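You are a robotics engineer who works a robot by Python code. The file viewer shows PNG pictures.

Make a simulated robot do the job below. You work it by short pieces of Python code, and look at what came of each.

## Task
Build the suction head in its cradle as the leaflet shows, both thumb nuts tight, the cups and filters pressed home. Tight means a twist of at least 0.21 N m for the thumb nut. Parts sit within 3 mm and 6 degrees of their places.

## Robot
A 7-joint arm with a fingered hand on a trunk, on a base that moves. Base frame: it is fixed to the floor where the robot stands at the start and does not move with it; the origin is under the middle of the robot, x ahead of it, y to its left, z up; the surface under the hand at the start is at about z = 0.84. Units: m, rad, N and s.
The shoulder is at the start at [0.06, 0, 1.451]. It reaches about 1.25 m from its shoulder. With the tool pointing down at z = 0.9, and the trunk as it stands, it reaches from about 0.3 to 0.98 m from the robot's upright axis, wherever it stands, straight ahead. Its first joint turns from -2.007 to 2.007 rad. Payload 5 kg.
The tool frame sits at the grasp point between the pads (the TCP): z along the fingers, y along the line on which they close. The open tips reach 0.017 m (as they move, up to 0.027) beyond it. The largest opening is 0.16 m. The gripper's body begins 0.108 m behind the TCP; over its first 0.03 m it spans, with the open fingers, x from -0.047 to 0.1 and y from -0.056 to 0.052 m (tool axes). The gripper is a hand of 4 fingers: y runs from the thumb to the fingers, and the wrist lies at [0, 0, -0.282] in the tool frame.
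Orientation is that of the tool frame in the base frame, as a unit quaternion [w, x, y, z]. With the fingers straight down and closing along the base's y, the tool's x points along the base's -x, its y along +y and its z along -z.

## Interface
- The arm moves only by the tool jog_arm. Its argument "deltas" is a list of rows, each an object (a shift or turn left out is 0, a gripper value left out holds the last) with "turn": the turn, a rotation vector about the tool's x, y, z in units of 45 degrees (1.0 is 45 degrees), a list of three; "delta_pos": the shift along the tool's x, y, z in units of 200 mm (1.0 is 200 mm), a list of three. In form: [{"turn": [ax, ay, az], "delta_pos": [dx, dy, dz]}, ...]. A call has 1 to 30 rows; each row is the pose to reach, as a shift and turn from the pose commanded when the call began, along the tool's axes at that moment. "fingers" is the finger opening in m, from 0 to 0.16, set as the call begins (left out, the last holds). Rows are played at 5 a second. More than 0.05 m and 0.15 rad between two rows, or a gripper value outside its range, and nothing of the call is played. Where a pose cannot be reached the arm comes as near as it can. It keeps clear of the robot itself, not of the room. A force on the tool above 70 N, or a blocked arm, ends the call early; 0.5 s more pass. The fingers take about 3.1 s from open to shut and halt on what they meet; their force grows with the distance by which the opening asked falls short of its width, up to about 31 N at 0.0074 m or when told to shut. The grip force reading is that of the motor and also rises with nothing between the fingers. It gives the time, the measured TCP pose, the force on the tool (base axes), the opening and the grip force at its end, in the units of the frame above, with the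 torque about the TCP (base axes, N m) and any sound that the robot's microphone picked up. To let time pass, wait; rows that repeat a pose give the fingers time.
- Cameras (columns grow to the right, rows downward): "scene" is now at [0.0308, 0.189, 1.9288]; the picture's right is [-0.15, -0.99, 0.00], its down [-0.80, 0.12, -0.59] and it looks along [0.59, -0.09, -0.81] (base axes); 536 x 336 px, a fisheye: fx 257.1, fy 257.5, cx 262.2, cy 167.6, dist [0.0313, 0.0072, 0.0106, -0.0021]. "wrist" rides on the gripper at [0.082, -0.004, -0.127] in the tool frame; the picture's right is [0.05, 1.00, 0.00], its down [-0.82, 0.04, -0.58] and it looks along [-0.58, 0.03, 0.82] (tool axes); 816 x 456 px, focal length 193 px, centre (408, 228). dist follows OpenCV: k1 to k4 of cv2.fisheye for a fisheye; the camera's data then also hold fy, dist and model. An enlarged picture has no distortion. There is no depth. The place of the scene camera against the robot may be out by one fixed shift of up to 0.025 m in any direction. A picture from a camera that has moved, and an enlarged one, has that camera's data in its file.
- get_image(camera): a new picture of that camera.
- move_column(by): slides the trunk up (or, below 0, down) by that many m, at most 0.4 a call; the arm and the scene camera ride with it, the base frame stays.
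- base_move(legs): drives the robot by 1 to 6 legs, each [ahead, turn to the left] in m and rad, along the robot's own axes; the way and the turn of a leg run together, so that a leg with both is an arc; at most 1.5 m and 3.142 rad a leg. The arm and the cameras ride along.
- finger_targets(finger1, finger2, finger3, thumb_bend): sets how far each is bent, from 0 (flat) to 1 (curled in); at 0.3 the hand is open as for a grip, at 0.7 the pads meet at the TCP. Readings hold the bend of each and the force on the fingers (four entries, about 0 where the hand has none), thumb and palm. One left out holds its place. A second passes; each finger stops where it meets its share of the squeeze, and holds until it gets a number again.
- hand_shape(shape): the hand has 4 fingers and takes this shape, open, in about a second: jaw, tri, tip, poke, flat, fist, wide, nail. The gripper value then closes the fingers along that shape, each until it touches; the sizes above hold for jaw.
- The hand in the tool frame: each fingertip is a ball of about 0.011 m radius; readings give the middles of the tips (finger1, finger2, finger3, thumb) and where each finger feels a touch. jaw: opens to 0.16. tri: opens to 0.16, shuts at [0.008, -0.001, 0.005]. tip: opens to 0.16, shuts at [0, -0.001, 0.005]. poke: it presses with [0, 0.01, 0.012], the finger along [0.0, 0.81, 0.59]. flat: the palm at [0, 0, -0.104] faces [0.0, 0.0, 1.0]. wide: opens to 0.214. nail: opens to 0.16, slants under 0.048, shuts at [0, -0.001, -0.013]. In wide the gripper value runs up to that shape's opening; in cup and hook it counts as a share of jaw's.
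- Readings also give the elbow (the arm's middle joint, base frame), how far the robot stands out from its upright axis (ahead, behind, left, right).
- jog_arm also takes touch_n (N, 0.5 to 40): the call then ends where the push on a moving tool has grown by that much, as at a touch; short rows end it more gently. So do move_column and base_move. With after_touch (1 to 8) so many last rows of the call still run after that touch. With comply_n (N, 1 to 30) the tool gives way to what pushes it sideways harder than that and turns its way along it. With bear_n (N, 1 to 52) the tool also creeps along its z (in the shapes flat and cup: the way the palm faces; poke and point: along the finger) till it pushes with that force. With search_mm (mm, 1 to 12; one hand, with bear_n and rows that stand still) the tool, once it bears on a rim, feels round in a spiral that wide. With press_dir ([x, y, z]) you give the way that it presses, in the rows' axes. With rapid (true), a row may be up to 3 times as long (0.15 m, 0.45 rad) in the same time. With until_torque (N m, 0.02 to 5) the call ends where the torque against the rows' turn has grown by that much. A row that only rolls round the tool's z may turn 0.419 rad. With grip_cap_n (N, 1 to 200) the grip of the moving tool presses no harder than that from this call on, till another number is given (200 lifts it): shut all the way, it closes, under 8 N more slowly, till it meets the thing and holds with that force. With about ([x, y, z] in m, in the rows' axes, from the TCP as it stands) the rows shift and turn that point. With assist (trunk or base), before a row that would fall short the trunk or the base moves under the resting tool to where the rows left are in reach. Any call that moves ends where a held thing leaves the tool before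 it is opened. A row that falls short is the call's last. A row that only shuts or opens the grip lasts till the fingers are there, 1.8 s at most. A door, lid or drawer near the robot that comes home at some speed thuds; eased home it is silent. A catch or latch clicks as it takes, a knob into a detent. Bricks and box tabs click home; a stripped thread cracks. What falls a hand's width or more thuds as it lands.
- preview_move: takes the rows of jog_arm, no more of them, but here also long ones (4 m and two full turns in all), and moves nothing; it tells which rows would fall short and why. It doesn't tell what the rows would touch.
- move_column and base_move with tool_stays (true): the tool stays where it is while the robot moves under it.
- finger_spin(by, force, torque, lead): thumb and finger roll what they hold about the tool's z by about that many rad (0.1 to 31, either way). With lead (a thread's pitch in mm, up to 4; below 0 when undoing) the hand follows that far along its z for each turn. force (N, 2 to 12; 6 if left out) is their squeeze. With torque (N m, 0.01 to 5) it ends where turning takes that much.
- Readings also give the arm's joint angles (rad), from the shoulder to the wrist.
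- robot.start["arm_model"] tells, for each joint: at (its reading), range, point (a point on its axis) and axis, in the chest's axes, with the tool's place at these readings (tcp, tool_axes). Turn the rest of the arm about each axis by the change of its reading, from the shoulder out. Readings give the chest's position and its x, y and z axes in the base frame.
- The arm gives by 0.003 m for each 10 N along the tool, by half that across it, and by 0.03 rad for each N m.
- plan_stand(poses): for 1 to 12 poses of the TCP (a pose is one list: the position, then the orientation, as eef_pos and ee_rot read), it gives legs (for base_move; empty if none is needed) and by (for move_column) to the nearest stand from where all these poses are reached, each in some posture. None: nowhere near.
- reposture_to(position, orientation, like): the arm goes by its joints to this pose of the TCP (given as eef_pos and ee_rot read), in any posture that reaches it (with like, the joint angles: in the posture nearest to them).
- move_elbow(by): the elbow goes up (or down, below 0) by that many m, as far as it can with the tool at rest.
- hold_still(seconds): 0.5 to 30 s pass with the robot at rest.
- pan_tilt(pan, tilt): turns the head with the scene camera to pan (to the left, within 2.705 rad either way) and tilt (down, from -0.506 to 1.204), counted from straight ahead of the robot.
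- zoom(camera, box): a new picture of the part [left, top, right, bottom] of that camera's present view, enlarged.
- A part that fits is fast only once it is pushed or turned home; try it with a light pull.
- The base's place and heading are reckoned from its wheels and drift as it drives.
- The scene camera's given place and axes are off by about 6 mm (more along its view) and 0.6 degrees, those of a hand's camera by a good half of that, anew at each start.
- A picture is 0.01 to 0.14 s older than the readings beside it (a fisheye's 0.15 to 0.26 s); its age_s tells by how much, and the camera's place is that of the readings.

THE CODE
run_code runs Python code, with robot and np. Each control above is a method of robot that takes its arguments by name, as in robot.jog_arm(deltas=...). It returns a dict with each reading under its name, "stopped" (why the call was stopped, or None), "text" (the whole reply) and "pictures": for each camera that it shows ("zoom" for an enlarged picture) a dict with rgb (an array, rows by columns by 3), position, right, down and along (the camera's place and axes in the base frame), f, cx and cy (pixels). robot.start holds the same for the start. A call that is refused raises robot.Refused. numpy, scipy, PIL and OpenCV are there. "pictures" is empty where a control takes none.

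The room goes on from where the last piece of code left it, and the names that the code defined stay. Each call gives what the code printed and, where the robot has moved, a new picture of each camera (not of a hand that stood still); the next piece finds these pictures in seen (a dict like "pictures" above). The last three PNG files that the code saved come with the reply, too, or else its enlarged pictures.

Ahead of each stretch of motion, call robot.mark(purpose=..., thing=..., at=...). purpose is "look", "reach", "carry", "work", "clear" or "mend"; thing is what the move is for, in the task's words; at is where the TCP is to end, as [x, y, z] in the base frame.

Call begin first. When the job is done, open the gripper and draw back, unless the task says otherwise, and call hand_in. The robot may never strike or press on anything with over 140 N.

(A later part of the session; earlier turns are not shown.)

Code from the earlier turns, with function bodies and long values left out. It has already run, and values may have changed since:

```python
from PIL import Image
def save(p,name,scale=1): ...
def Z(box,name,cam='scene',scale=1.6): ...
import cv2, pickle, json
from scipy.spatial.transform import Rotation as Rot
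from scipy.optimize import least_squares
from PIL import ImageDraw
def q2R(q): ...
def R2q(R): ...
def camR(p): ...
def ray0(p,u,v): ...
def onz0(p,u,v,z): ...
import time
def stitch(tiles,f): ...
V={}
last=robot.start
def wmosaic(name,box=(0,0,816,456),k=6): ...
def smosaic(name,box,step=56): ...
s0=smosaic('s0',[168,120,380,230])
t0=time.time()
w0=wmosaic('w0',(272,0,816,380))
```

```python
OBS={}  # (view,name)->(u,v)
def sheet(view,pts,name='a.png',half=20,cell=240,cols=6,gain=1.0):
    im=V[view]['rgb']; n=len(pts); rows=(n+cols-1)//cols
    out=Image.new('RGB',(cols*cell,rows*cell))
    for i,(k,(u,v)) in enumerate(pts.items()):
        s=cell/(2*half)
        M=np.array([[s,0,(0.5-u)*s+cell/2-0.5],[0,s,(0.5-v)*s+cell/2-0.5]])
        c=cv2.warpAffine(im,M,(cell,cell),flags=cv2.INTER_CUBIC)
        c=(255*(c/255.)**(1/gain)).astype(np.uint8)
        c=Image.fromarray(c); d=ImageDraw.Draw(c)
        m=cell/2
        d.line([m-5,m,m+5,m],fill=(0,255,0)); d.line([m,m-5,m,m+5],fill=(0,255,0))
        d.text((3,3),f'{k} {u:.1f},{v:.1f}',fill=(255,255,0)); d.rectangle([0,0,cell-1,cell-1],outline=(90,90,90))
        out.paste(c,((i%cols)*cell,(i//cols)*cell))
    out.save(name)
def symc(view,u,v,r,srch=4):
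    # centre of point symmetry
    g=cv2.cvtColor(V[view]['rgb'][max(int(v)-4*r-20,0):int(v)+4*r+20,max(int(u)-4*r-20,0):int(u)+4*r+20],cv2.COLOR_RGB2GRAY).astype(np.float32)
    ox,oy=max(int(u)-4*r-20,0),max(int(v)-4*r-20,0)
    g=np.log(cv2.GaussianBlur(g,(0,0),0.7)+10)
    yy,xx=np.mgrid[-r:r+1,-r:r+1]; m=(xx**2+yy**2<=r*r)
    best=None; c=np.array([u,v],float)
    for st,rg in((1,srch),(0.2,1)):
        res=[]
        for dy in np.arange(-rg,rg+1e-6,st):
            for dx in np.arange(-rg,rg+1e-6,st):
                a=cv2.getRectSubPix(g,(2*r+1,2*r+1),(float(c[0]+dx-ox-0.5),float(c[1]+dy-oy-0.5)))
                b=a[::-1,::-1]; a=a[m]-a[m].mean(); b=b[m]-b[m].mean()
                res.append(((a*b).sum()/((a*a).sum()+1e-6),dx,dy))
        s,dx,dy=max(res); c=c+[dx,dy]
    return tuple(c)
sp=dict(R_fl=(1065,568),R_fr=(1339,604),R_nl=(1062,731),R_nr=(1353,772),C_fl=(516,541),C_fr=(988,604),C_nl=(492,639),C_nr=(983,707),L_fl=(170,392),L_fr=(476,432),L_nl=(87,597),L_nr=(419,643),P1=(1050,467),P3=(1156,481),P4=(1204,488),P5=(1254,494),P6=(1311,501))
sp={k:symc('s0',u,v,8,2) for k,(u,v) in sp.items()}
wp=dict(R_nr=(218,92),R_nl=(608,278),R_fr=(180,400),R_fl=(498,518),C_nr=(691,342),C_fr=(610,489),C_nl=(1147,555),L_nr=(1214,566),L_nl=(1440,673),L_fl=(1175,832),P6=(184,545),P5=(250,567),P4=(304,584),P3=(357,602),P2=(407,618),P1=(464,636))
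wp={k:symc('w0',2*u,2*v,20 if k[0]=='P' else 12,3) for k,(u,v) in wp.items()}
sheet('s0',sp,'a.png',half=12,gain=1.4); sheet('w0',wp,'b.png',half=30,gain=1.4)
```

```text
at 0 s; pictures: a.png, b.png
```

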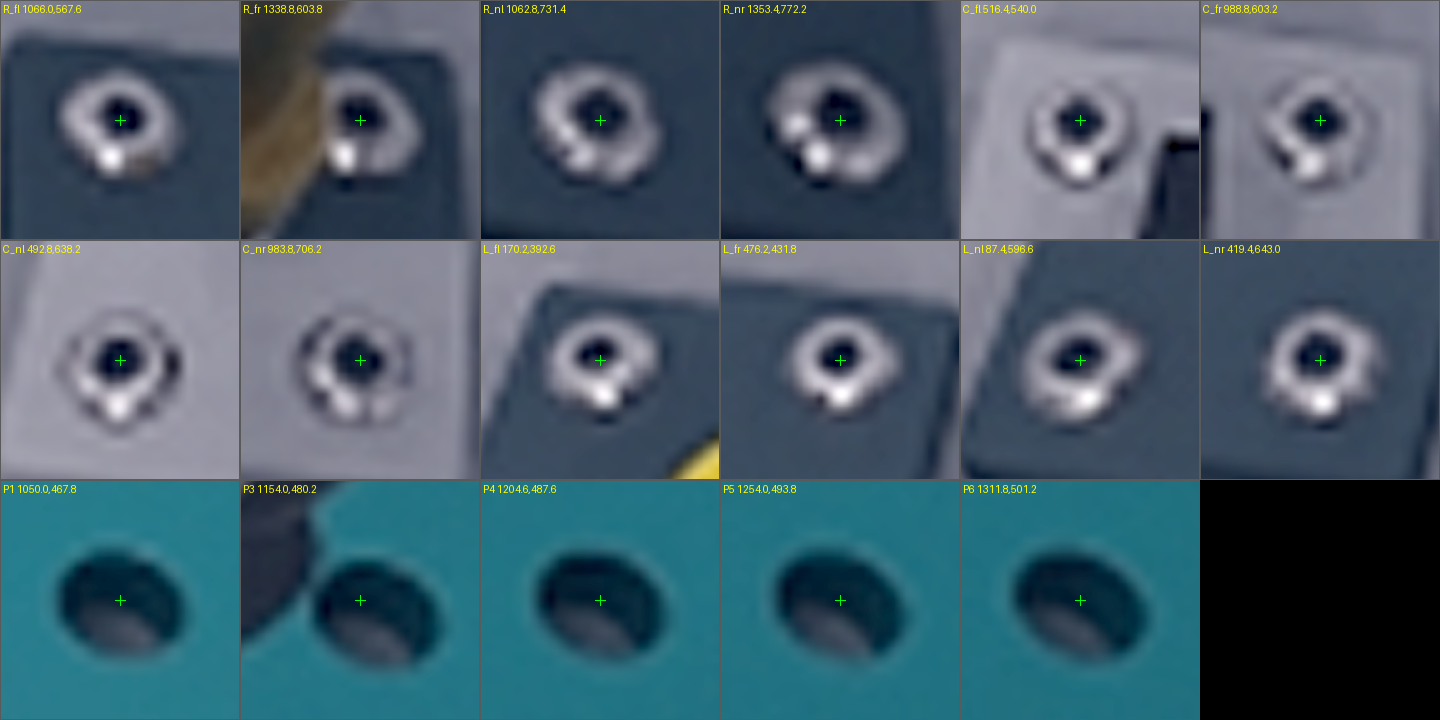

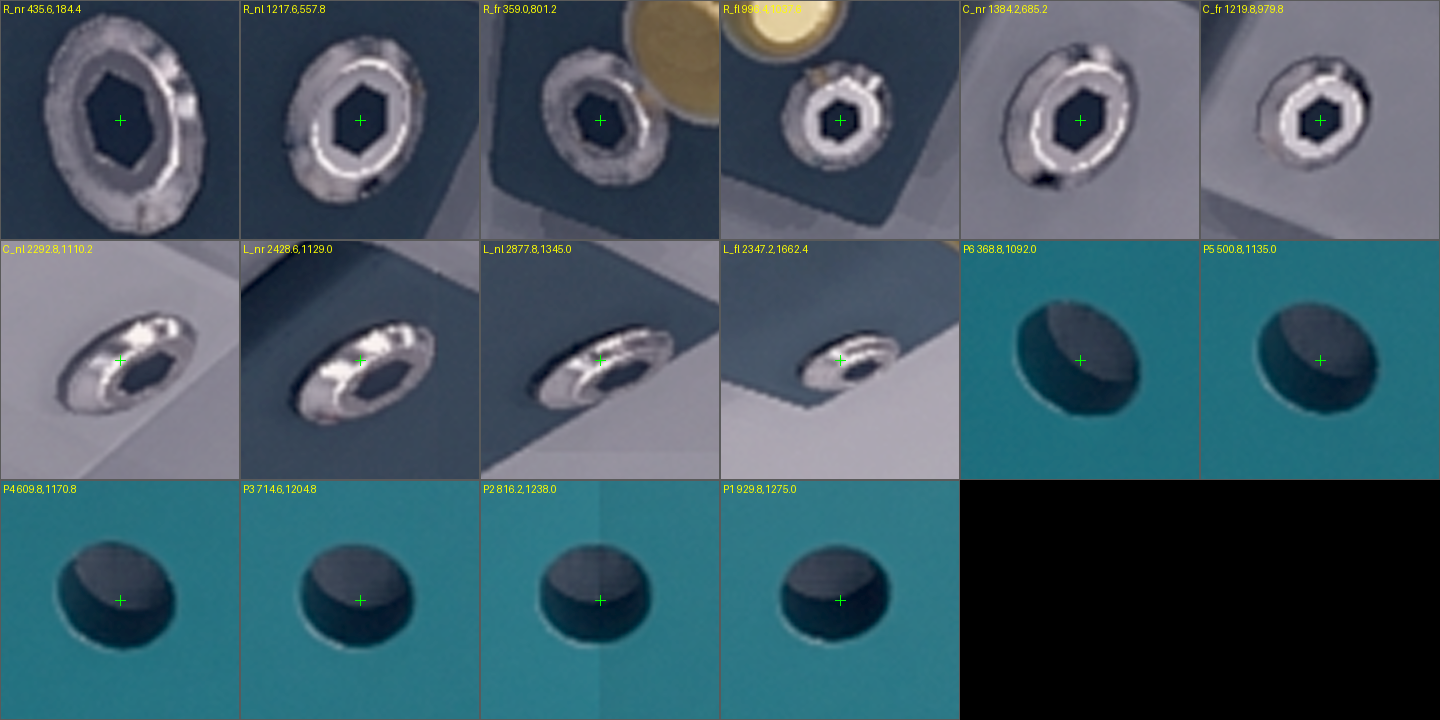

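```python
from scipy import ndimage as ndi
def blob(view,u,v,r,ch=None,dark=True,frac=0.5,fill=True):
    im=V[view]['rgb']; x0,y0=int(u)-r,int(v)-r
    c=im[y0:y0+2*r+1,x0:x0+2*r+1].astype(np.float32)
    g=c.mean(2) if ch is None else c@np.array(ch,np.float32)
    g=cv2.resize(g,None,fx=4,fy=4,interpolation=cv2.INTER_CUBIC)
    if not dark: g=-g
    su,sv=int((u-x0)*4),int((v-y0)*4)
    lo=np.median(g[sv-3:sv+4,su-3:su+4]); hi=np.percentile(g,75)
    m=g<lo+frac*(hi-lo); L,_=ndi.label(m); m=L==L[sv,su]
    if fill: m=ndi.binary_fill_holes(m)
    yy,xx=np.nonzero(m); return (x0+(xx.mean()+0.5)/4,y0+(yy.mean()+0.5)/4)
sp['P3']=(1155.6,481.4)
for k in sp:
    sp[k]=blob('s0',*sp[k],9,ch=(-1,1,0)) if k[0]=='P' and k!='P3' else (blob('s0',*sp[k],5,frac=0.4) if k[0]!='P' else sp[k])
wp['C_nl']=(2299,1113.5);wp['L_nr']=(2434.5,1134.5);wp['L_nl']=(2883.5,1348);wp['L_fl']=(2352,1664.7)
for k in wp:
    wp[k]=blob('w0',*wp[k],24,ch=(-1,1,0)) if k[0]=='P' else blob('w0',*wp[k],14,frac=0.3)
for k,v in sp.items(): OBS['s0',k]=v
for k,v in wp.items(): OBS['w0',k]=v
sheet('s0',sp,'a.png',half=12,gain=1.4,cell=160,cols=9); sheet('w0',wp,'b.png',half=30,gain=1.4,cell=160,cols=9)

CAL={'wrist':np.zeros(6),'scene':np.zeros(6)}; VN={}; PT={}
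def pose(view,cal=None,vn=None):
    p=V[view] if isinstance(view,str) else view
    cal=CAL[p['cam']] if cal is None else cal
    if vn is None: vn=VN.get(view,np.zeros(6)) if isinstance(view,str) else np.zeros(6)
    R=camR(p); U,_,Vt=np.linalg.svd(R); R=U@Vt
    o=np.array(p['position'])+R@cal[:3]+vn[:3]
    return o,Rot.from_rotvec(vn[3:]).as_matrix()@R@Rot.from_rotvec(cal[3:]).as_matrix()
def proj(view,X,oR=None):
    p=V[view] if isinstance(view,str) else view
    o,R=pose(view) if oR is None else oR
    c=(np.array(X,float)-o)@R
    return np.stack([p['cx']+p['f']*c[...,0]/c[...,2],p['cy']+p['f']*c[...,1]/c[...,2]],-1)
def ray(view,u,v):
    p=V[view] if isinstance(view,str) else view
    o,R=pose(view); d=R@np.array([(u-p['cx'])/p['f'],(v-p['cy'])/p['f'],1.]); return o,d/np.linalg.norm(d)
def onz(view,u,v,z):
    o,d=ray(view,u,v); return o+d*(z-o[2])/d[2]
def tri(obs):
    A=np.zeros((3,3));b=np.zeros(3); rs=[]
    for vw,(u,v) in obs.items():
        o,d=ray(vw,u,v); M=np.eye(3)-np.outer(d,d); w=1. if V[vw]['cam']=='wrist' else 0.3; A+=w*M;b+=w*M@o; rs.append((M,o))
    X=np.linalg.solve(A,b); return X,[round(1000*np.linalg.norm(M@(X-o)),2) for M,o in rs]
LEVEL=[['R_fl','R_fr','R_nl','R_nr','L_fl','L_fr','L_nl','L_nr'],['C_fl','C_fr','C_nl','C_nr'],['P1','P2','P3','P4','P5','P6']]
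EXTRA=[]
def BA(sp_=0.0004,sr_=0.0008,verbose=True):
    views=sorted({v for v,_ in OBS}); names=sorted({k for _,k in OBS})
    for k in names:
        if k not in PT:
            ob={v:OBS[v,n] for v,n in OBS if n==k}
            PT[k]=tri(ob)[0] if len(ob)>1 else onz(list(ob)[0],*list(ob.values())[0],0.85)
    x0=np.concatenate([CAL['wrist'],CAL['scene']]+[VN.get(v,np.zeros(6)) for v in views]+[PT[k] for k in names])
    idx={v:[names.index(n) for vv,n in OBS if vv==v] for v in views}; uv={v:np.array([OBS[vv,n] for vv,n in OBS if vv==v]) for v in views}
    def un(x):
        return {'wrist':x[:6],'scene':x[6:12]},dict(zip(views,x[12:12+6*len(views)].reshape(-1,6))),x[12+6*len(views):].reshape(-1,3)
    def res(x):
        c,vn,P=un(x); r=[c['wrist'][:3]/0.003,c['wrist'][3:]/0.005,c['scene'][:3]/0.015,c['scene'][3:]/0.008]
        for v in views:
            r+=[vn[v][:3]/sp_,vn[v][3:]/sr_]
            r.append(((proj(v,P[idx[v]],pose(v,c[V[v]['cam']],vn[v]))-uv[v])/(0.3 if V[v]['cam']=='scene' else 0.7)).ravel())
        Pd=dict(zip(names,P))
        for g in LEVEL:
            z=np.array([Pd[k][2] for k in g if k in Pd])
            if len(z)>1: r.append((z-z.mean())/0.00005)
        for e in EXTRA: r.append(np.atleast_1d(e(c,vn,Pd)))
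        r.append((P[:,2]-0.85)/0.1)
        return np.concatenate(r)
    s=least_squares(res,x0,x_scale=0.001,loss='soft_l1',f_scale=2.)
    c,vn,P=un(s.x); CAL.update(c); VN.update(vn); PT.update(dict(zip(names,P)))
    if verbose:
        sd=np.sqrt(np.diag(np.linalg.inv(s.jac.T@s.jac)))
        print('cost',s.cost); print('wrist',CAL['wrist']*1000,'sd',sd[:6]*1000); print('scene',CAL['scene']*1000,'sd',sd[6:12]*1000)
        for v in views:
            e=np.linalg.norm(proj(v,P[idx[v]])-uv[v],axis=1); print(v,'vn',VN[v]*1000,'rms %.2f'%np.sqrt((e**2).mean()),'worst',names[idx[v][e.argmax()]],'%.1f'%e.max())
BA()
for k in sorted(PT): print(k,PT[k])
```

```text
cost 3.6476808151200535
wrist [-0.3292  0.2922 -0.2249  5.5518 -5.7452 -2.1145] sd [2.9666 2.9471 2.962  1.7353 2.8305 3.8445]
scene [-7.7357  8.2024  3.4659 -6.0075  4.1773 -8.6027] sd [ 6.9989  4.2606 13.8402  2.4509  3.4595  3.8876]
s0 vn [-0.0022  0.0057 -0.0053 -0.068   0.0675  0.0371] rms 0.08 worst P3 0.2
w0 vn [ 0.0022 -0.0057  0.0063 -0.1415  0.1174 -0.0306] rms 0.17 worst P3 0.5
C_fl [0.6779 0.2169 0.8484]
C_fr [ 0.577  -0.1124  0.8484]
C_nl [0.6005 0.2406 0.8484]
C_nr [ 0.4995 -0.0887  0.8484]
L_fl [0.8514 0.4711 0.8463]
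L_fr [0.78   0.2386 0.8463]
L_nl [0.677  0.5244 0.8463]
L_nr [0.6057 0.292  0.8463]
P1 [ 0.684  -0.1883  0.8461]
P2 [ 0.6714 -0.2289  0.8461]
P3 [ 0.6609 -0.2639  0.8461]
P4 [ 0.65   -0.2986  0.8461]
P5 [ 0.6393 -0.3335  0.8461]
P6 [ 0.6268 -0.3742  0.8461]
R_fl [ 0.5987 -0.1764  0.8463]
R_fr [ 0.5416 -0.3623  0.8463]
R_nl [ 0.4747 -0.1383  0.8463]
R_nr [ 0.4176 -0.3242  0.8463]
at 0 s; pictures: a.png, b.png
```

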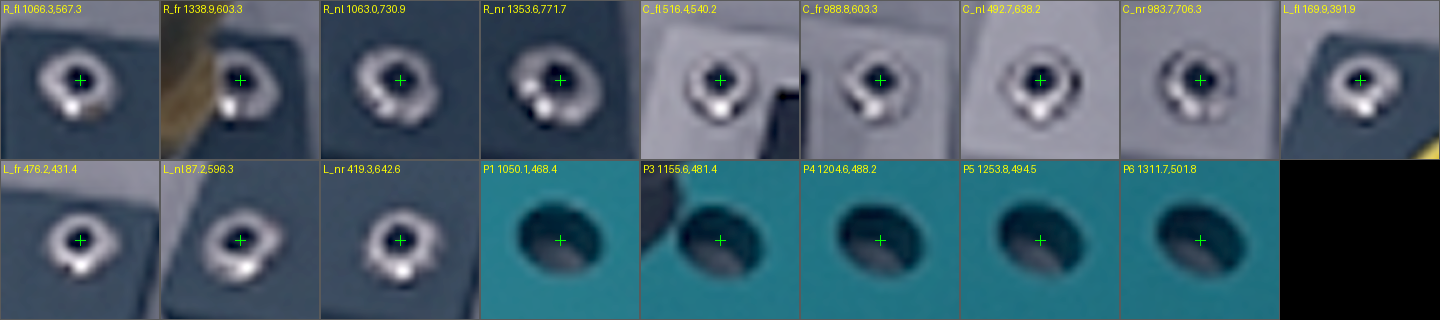

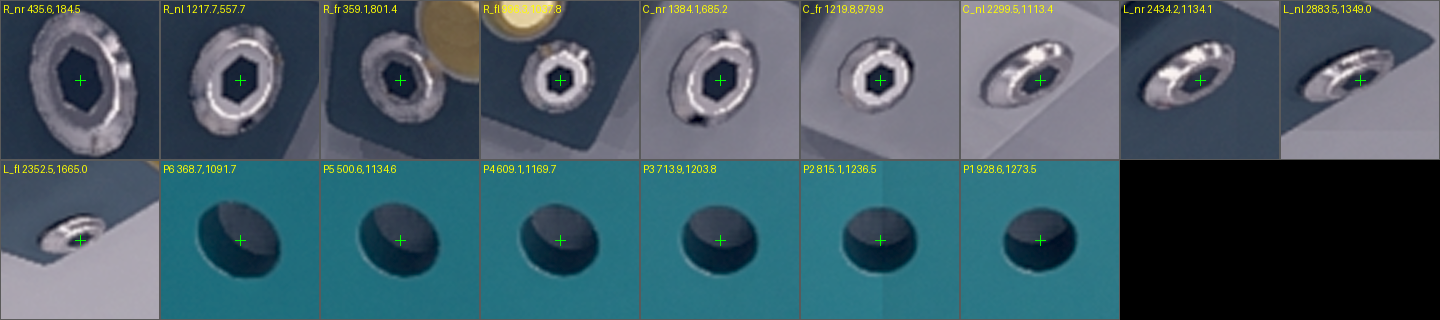

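```python
def crop(view,box,name,scale=2,gain=1.0,grid=50,marks=None,circles=None,lines=None):
    p=V[view] if isinstance(view,str) else view
    x0,y0,x1,y1=[int(b) for b in box]
    im=Image.fromarray(p['rgb']).crop((x0,y0,x1,y1)).resize((int((x1-x0)*scale),int((y1-y0)*scale)),Image.BICUBIC)
    im=Image.fromarray((255*(np.array(im)/255.)**(1/gain)).astype(np.uint8)); d=ImageDraw.Draw(im)
    if grid:
        for x in range(-(-x0//grid)*grid,x1,grid):
            d.line([(x-x0)*scale,0,(x-x0)*scale,8],fill=(255,255,0)); d.text(((x-x0)*scale+2,8),str(x),fill=(255,255,0))
        for y in range(-(-y0//grid)*grid,y1,grid):
            d.line([0,(y-y0)*scale,8,(y-y0)*scale],fill=(255,255,0)); d.text((9,(y-y0)*scale-5),str(y),fill=(255,255,0))
    T=lambda uv:((np.atleast_2d(uv)-[x0,y0])*scale-0.5)
    for X in (marks or []):
        u,v=T(proj(view,X))[0]; d.line([u-4,v,u+4,v],fill=(0,255,0)); d.line([u,v-4,u,v+4],fill=(0,255,0))
    for c in (circles or []):
        X,r=c[0],c[1]; a=np.linspace(0,2*np.pi,49); Rm=c[2] if len(c)>2 else np.eye(3)
        pts=T(proj(view,np.array(X)+np.c_[r*np.cos(a),r*np.sin(a),0*a]@Rm.T))
        for i in range(0,48,2): d.line([*pts[i],*pts[i+1]],fill=(0,255,0))
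    for L in (lines or []):
        pts=T(proj(view,np.array(L))); d.line([tuple(q) for q in pts],fill=(0,255,0))
    im.save(name)
crop('s0',(60,370,500,670),'a.png',3.4,1.2); crop('w0',(2100,1150,2800,1750),'b.png',2,1.2); crop('s0',(1010,430,1380,790),'c.png',3.4,1.3)
```

```text
at 0 s; pictures: a.png, b.png, c.png
```

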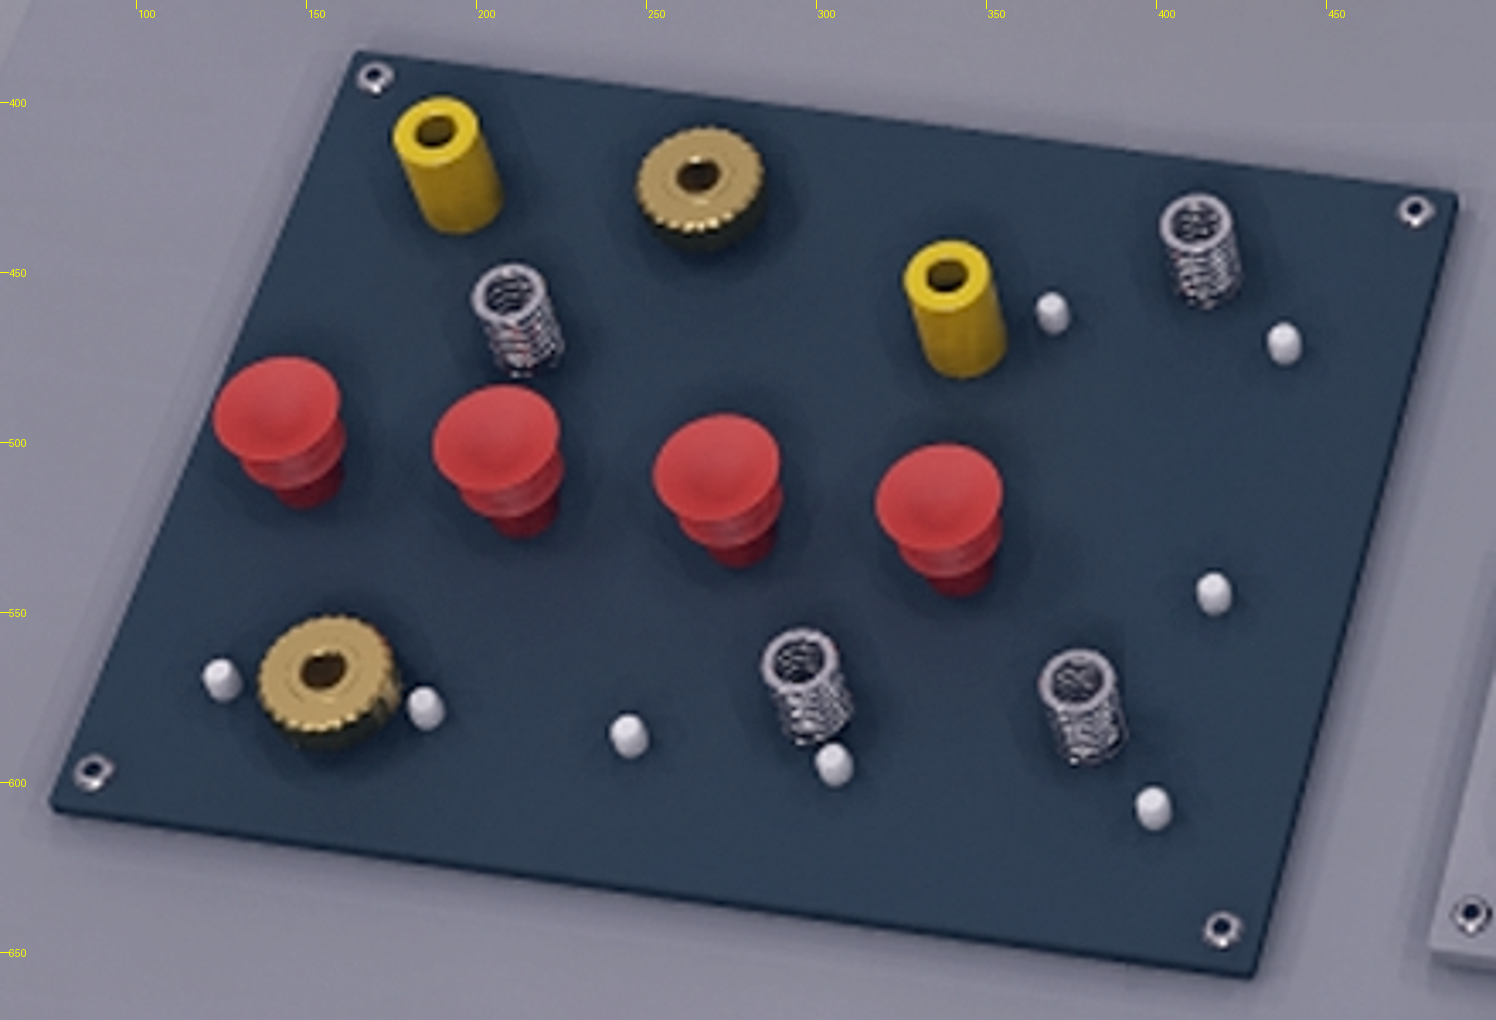

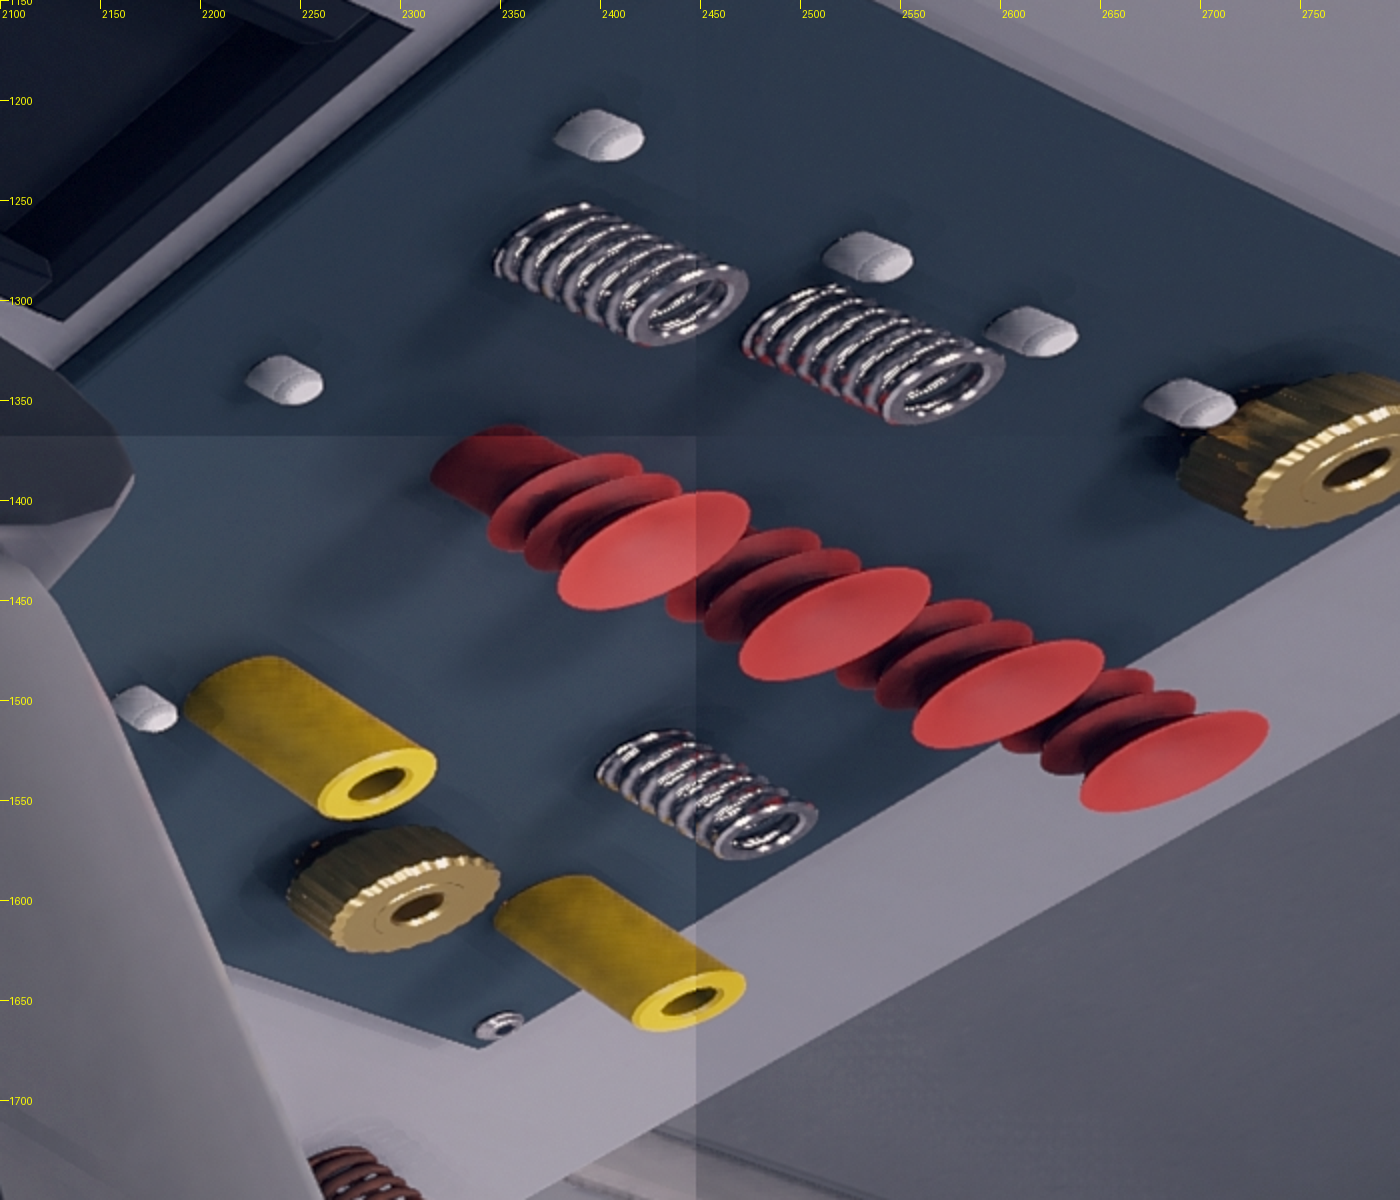

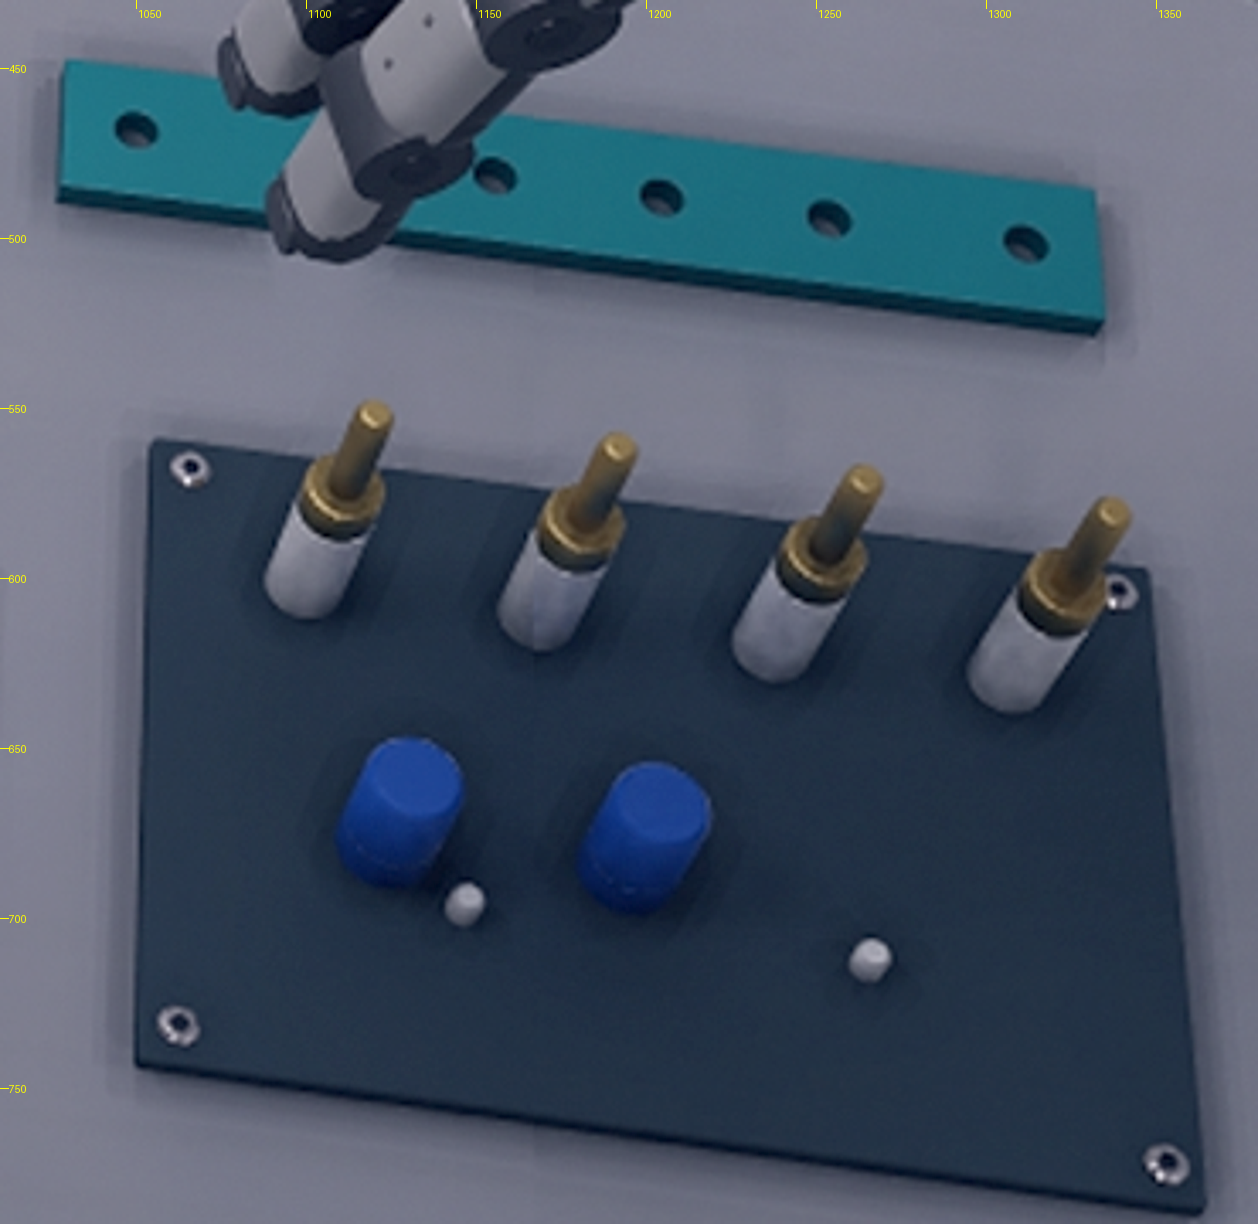

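```python
a=lambda x,y:(60+x/3.4,370+y/3.4); b=lambda x,y:(2100+x/2,1150+y/2); c=lambda x,y:(1010+x/3.4,430+y/3.4); w=lambda x,y:(2*x,2*y)
M={'spA':(a(1078,682),b(688,305)),'spB':(a(800,662),b(944,385)),'spC':(a(508,293),b(766,829)),'spD':(a(1195,222),None),
'sc1':(a(947,275),b(377,784)),'sc2':(a(436,130),b(689,1000)),'n1':(a(324,670),b(1357,467)),'n2':(a(698,175),b(418,908)),
'cup1':(a(939,498),b(654,550)),'cup2':(a(716,467),b(835,624)),'cup3':(a(495,437),b(1008,694)),'cup4':(a(277,408),b(1174,761)),
'st1':(c(375,414),w(491,505)),'st2':(c(618,446),w(398,470)),'st3':(c(864,478),w(298,434)),'st4':(c(1114,511),w(189,391)),
'f1':(c(415,777),w(501,353)),'f2':(c(662,802),w(405,316))}
for k,(s,ww) in M.items():
    if ww: print(k,*tri({'s0':s,'w0':ww}))
crop('s0',(470,300,1020,730),'a.png',2.9,1.7); crop('w0',(980,1180,1460,1620),'b.png',2.6,1.3); crop('w0',(1160,620,2380,1340),'c.png',1.3,2.0)
```

```text
spA [0.6562 0.3166 0.8662] [np.float64(0.22), np.float64(0.07)]
spB [0.6693 0.3738 0.8661] [np.float64(0.35), np.float64(0.11)]
spC [0.7716 0.4354 0.866 ] [np.float64(0.62), np.float64(0.19)]
sc1 [0.7591 0.3398 0.8718] [np.float64(0.17), np.float64(0.05)]
sc2 [0.814  0.4505 0.8717] [np.float64(0.5), np.float64(0.15)]
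n1 [0.6854 0.4736 0.8601] [np.float64(0.31), np.float64(0.09)]
n2 [0.802  0.3954 0.8603] [np.float64(0.26), np.float64(0.08)]
cup1 [0.7016 0.343  0.8727] [np.float64(0.12), np.float64(0.04)]
cup2 [0.716  0.3897 0.8726] [np.float64(0.27), np.float64(0.08)]
cup3 [0.7303 0.4362 0.8726] [np.float64(0.38), np.float64(0.11)]
cup4 [0.7444 0.4823 0.8727] [np.float64(0.35), np.float64(0.1)]
st1 [ 0.5687 -0.1925  0.9152] [np.float64(0.05), np.float64(0.02)]
st2 [ 0.5545 -0.2389  0.9148] [np.float64(0.07), np.float64(0.02)]
st3 [ 0.541  -0.2859  0.9136] [np.float64(0.13), np.float64(0.04)]
st4 [ 0.5253 -0.3326  0.9154] [np.float64(0.62), np.float64(0.19)]
f1 [ 0.5071 -0.1913  0.875 ] [np.float64(0.5), np.float64(0.15)]
f2 [ 0.4943 -0.2387  0.8755] [np.float64(0.69), np.float64(0.21)]
at 0 s; pictures: a.png, b.png, c.png
```

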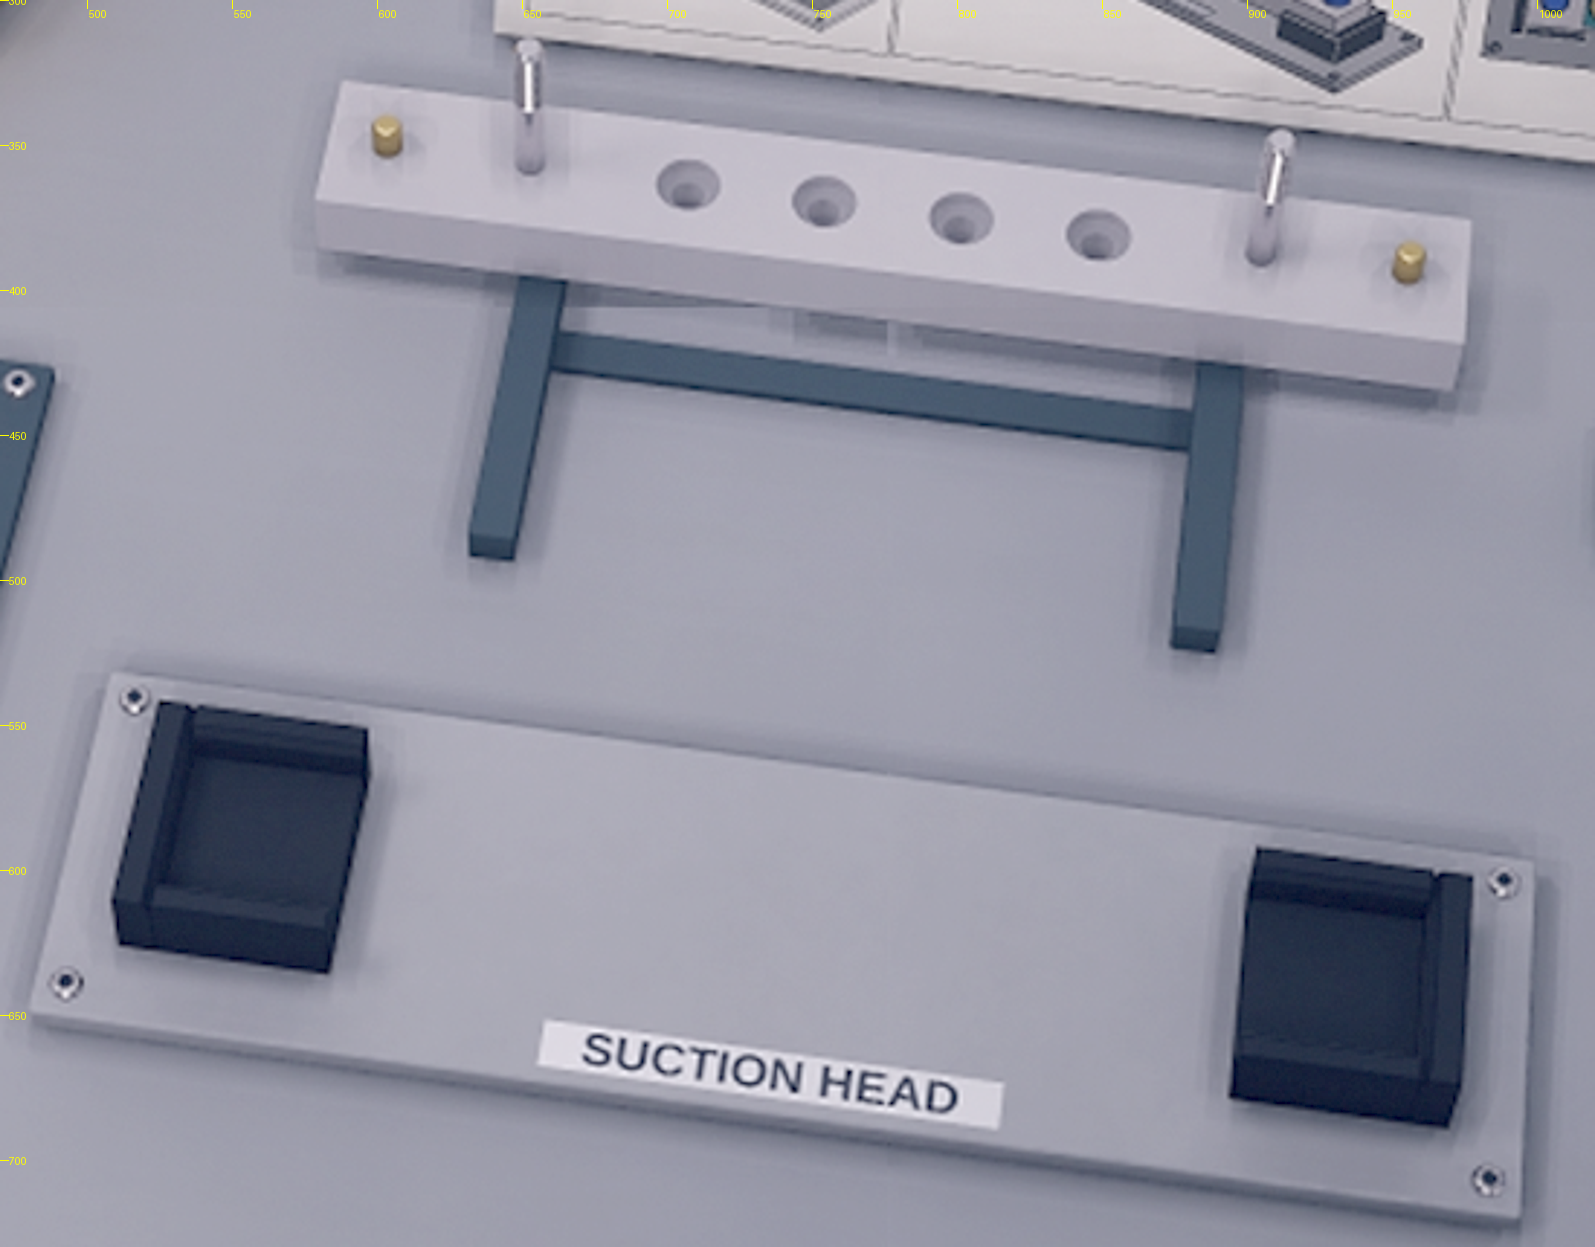

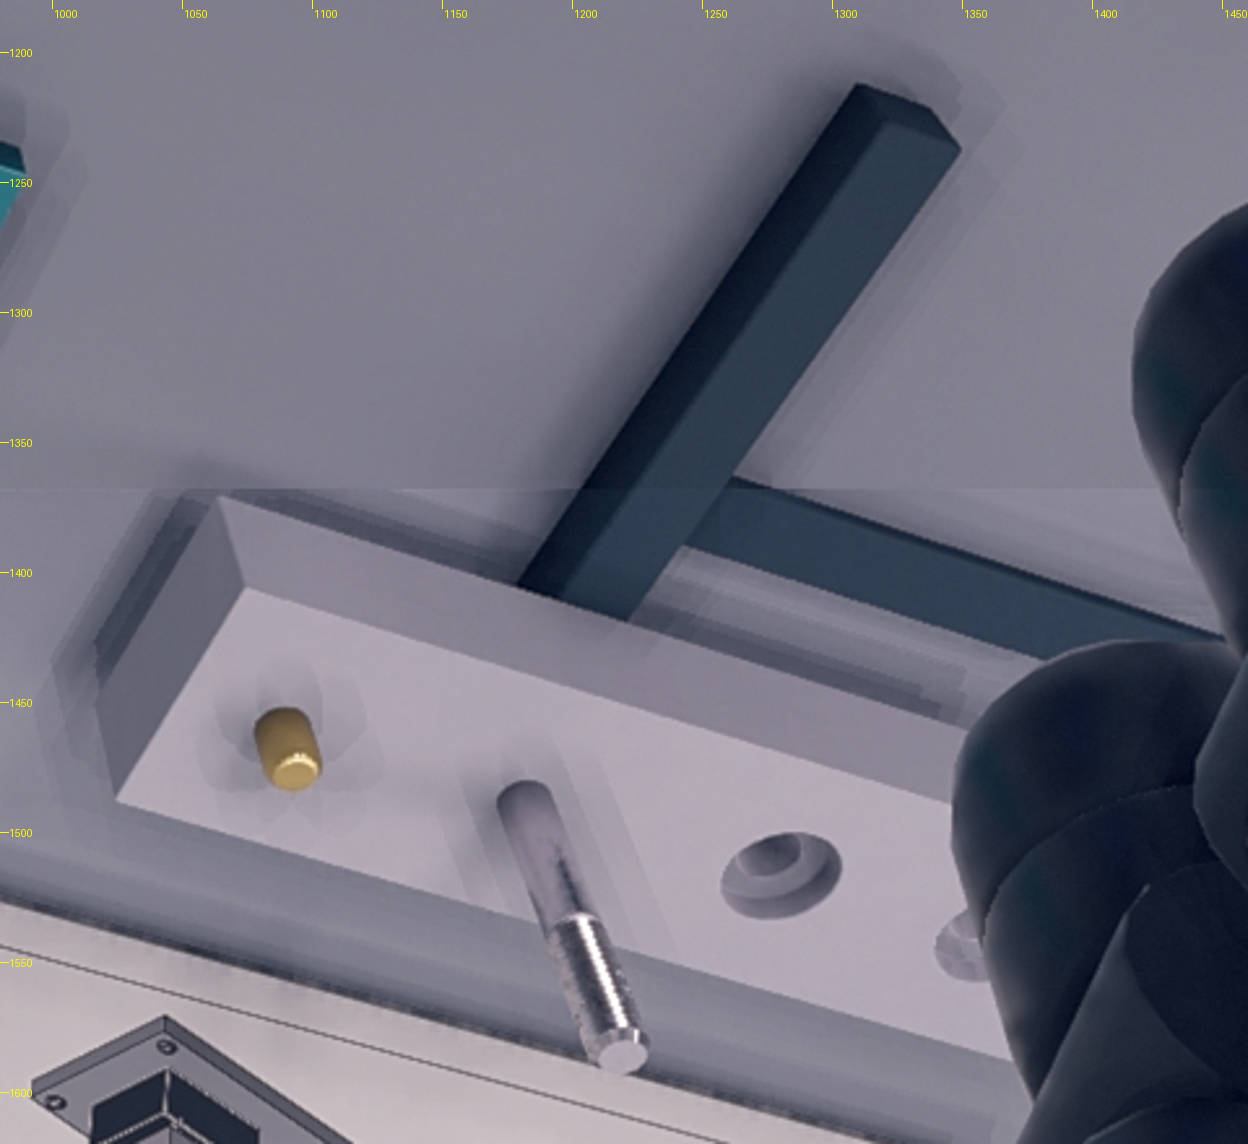

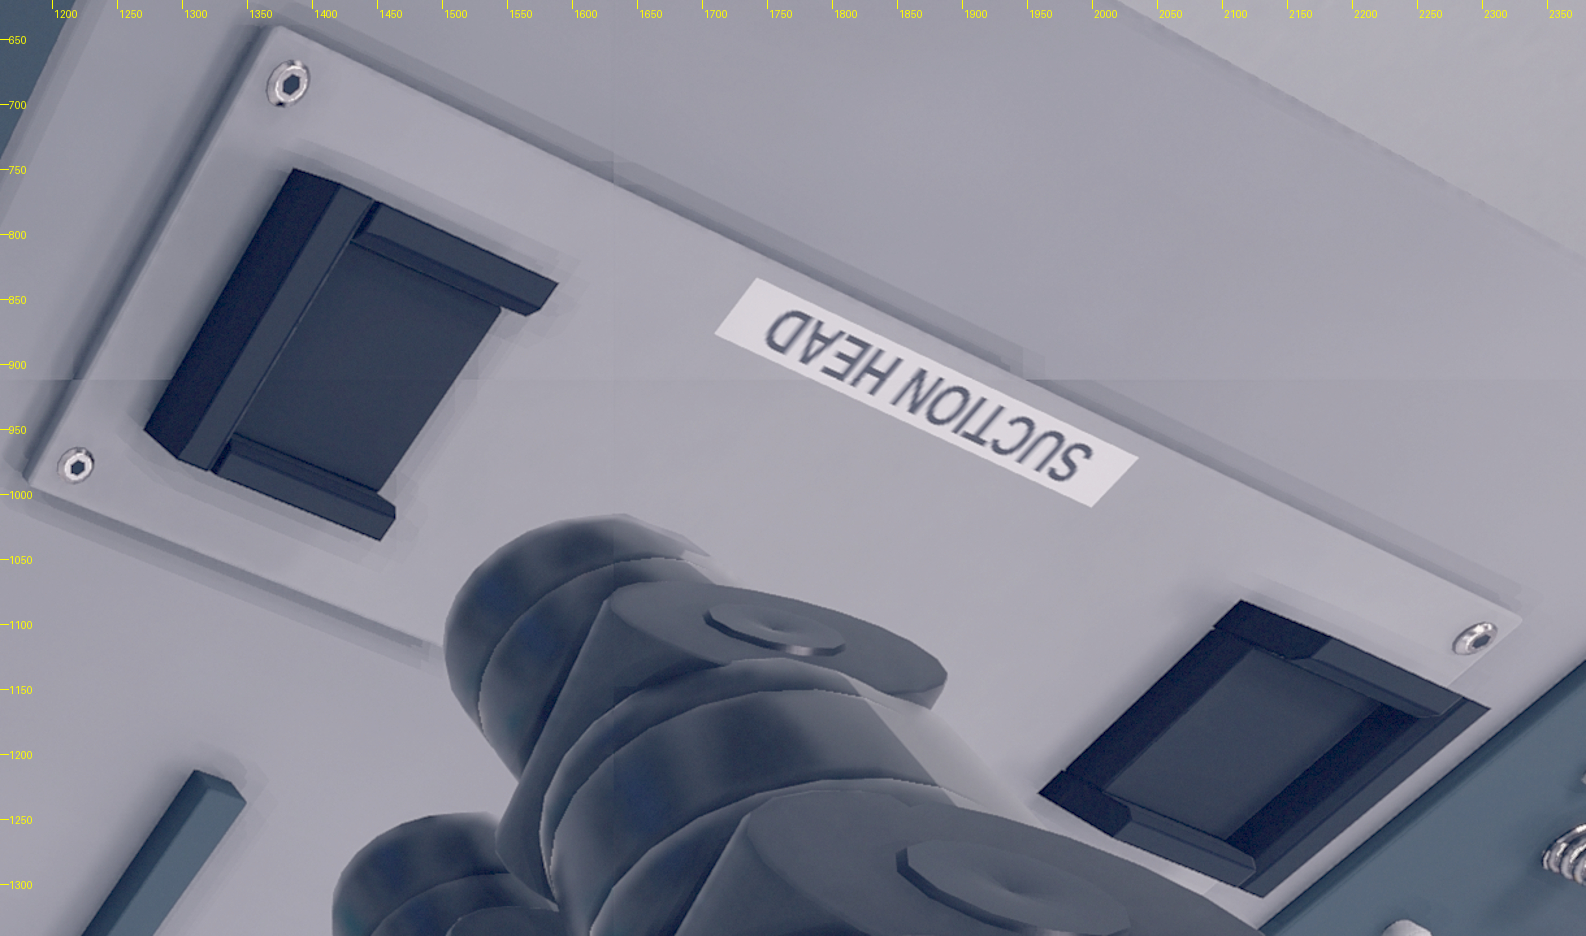

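```python
a=lambda x,y:(470+x/2.9,300+y/2.9); b=lambda x,y:(980+x/2.6,1180+y/2.6); c=lambda x,y:(1160+x/1.3,620+y/1.3)
def bench():
    global C0,U,Vv,YAW
    C0=np.mean([PT[k] for k in('C_fl','C_fr','C_nl','C_nr')],0); C0[2]=0
    U=(PT['C_fl']+PT['C_nl']-PT['C_fr']-PT['C_nr']); U[2]=0; U/=np.linalg.norm(U); Vv=np.array([U[1],-U[0],0]); YAW=np.arctan2(Vv[1],Vv[0])
bench(); print(C0,U,np.degrees(YAW))
def toB(X): X=np.array(X)-C0; return np.round(np.array([X@Vv,X@U,X[2]])*1000,1)   # (away, left, z) mm
def frB(v,u,z): return C0+Vv*v/1000+U*u/1000+np.array([0,0,z/1000])
M2={'bar_nr_top':(a(1464,343),b(244,587)),'bar_fr_top':(a(1471,220),b(116,800)),'bar_nr_bot':(a(1452,390),b(219,496)),'nipR':(a(1411,254),b(296,772)),'studR':(a(1281,141),b(623,1053)),'pock4':(a(1098,235),b(781,875)),
'rail_top':(a(1172,625),b(961,149)),'rail_bot':(a(1215,653),b(857,84)),
'cr_r_top_nr':(a(1459,1082),c(341,185)),'cr_r_top_fr':(a(1473,877),c(178,459)),'cr_r_bot_nr':(a(1449,1127),c(294,169)),'cr_r_top_nl':(a(1235,1056),c(558,284)),'cr_r_top_fl':(a(1257,848),c(380,541)),'cr_r_floor_fl':(a(1248,900),c(378,491)),'cr_l_top_nl':(a(112,901),c(1490,709)),'cr_l_top_fl':(a(160,702),c(1263,898)),
'leaf_br':((1168,370),(2*298,2*711))}
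for k,(s,ww) in M2.items():
    X,e=tri({'s0':s,'w0':ww}); print(k,X,toB(X),e)
zt=tri({'s0':M2['bar_nr_top'][0],'w0':M2['bar_nr_top'][1]})[0][2]
for k,s in dict(nl=a(316,198),fl=a(342,81),p1=a(688,184),p2=a(824,201),p3=a(961,218),p4=a(1098,235),p1l=a(656,184),p1r=a(720,184)).items(): print(k,toB(onz('s0',*s,zt)))
for k,(s,ww) in M.items():
    X=tri({'s0':s,'w0':ww})[0] if ww else onz('s0',*s,0.8661); print(k,toB(X))
for k in sorted(PT): print(k,toB(PT[k]))
print('leaf bl',toB(onz('s0',641,311,0.842)))
```

```text
[0.5887 0.0641 0.    ] [0.2933 0.956  0.    ] -17.05450163833907
bar_nr_top [ 0.7199 -0.1349  0.8721] [ 183.7 -151.8  872.1] [np.float64(0.17), np.float64(0.05)]
bar_fr_top [ 0.7582 -0.1465  0.8725] [ 223.8 -151.6  872.5] [np.float64(0.03), np.float64(0.01)]
bar_nr_bot [ 0.7196 -0.1348  0.851 ] [ 183.5 -151.7  851. ] [np.float64(0.11), np.float64(0.03)]
nipR [ 0.7435 -0.1253  0.8821] [ 203.5 -135.6  882.1] [np.float64(0.34), np.float64(0.1)]
studR [ 0.7548 -0.0884  0.9223] [203.5 -97.  922.3] [np.float64(0.07), np.float64(0.02)]
pock4 [ 0.7675 -0.0477  0.8721] [203.8 -54.5 872.1] [np.float64(0.26), np.float64(0.08)]
rail_top [ 0.6604 -0.0467  0.849 ] [101.  -84.9 849. ] [np.float64(0.12), np.float64(0.04)]
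rail_bot [ 0.6566 -0.0582  0.8389] [100.8 -96.9 838.9] [np.float64(0.0), np.float64(0.0)]
cr_r_top_nr [ 0.5146 -0.0823  0.8696] [ -28.  -161.7  869.6] [np.float64(0.61), np.float64(0.18)]
cr_r_top_fr [ 0.568  -0.0989  0.8696] [  28.  -161.9  869.6] [np.float64(0.11), np.float64(0.03)]
cr_r_bot_nr [ 0.5143 -0.0827  0.8473] [ -28.1 -162.2  847.3] [np.float64(0.01), np.float64(0.0)]
cr_r_top_nl [ 0.5299 -0.0317  0.8683] [ -28.1 -108.8  868.3] [np.float64(0.13), np.float64(0.04)]
cr_r_top_fl [ 0.5834 -0.049   0.8695] [  28.1 -109.6  869.5] [np.float64(0.09), np.float64(0.03)]
cr_r_floor_fl [ 0.5761 -0.0465  0.857 ] [  20.4 -109.4  857. ] [np.float64(0.02), np.float64(0.01)]
cr_l_top_nl [0.6092 0.227  0.8695] [-28.2 161.8 869.5] [np.float64(0.2), np.float64(0.06)]
cr_l_top_fl [0.6629 0.2104 0.8696] [ 28.  161.6 869.6] [np.float64(0.25), np.float64(0.08)]
leaf_br [ 0.77   -0.3128  0.83  ] [ 283.8 -307.1  830. ] [np.float64(1.42), np.float64(0.43)]
nl [184.4 151.6 872.1]
fl [224.1 152.  872.1]
p1 [204.1  54.9 872.1]
p2 [204.   18.4 872.1]
p3 [204.1 -18.1 872.1]
p4 [204.1 -54.4 872.1]
p1l [202.8  63.3 872.1]
p1r [205.4  46.5 872.1]
spA [ -9.6 261.2 866.2]
spB [-13.8 319.7 866.1]
spC [ 66.  408.7 866. ]
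spD [107.8 265.3 866.1]
sc1 [ 82.1 313.6 871.8]
sc2 [102.  435.5 871.7]
n1 [-27.7 419.8 860.1]
n2 [106.7 379.3 860.3]
cup1 [ 26.1 299.8 872.7]
cup2 [ 26.2 348.6 872.6]
cup3 [ 26.2 397.3 872.6]
cup4 [ 26.1 445.5 872.7]
st1 [  56.1 -251.2  915.2]
st2 [  56.1 -299.7  914.8]
st3 [  57.  -348.6  913.6]
st4 [  55.7 -397.8  915.4]
f1 [  -3.1 -268.   875. ]
f2 [  -1.5 -317.2  875.5]
C_fl [ 40.5 172.2 848.4]
C_fr [  40.5 -172.2  848.4]
C_nl [-40.5 172.2 848.4]
C_nr [ -40.5 -172.3  848.4]
L_fl [131.7 466.2 846.3]
L_fr [131.7 222.9 846.3]
L_nl [-50.6 466.  846.3]
L_nr [-50.6 222.9 846.3]
P1 [ 165.1 -213.3  846.1]
P2 [ 165.  -255.9  846.1]
P3 [ 165.2 -292.3  846.1]
P4 [ 165.  -328.8  846.1]
P5 [ 164.9 -365.2  846.1]
P6 [ 164.9 -407.8  846.1]
R_fl [  80.  -226.9  846.3]
R_fr [  80.  -421.4  846.3]
R_nl [ -49.7 -226.9  846.3]
R_nr [ -49.7 -421.4  846.3]
leaf bl [270.8 118.1 842. ]
at 0 s; pictures: none, as the robot has not moved
```

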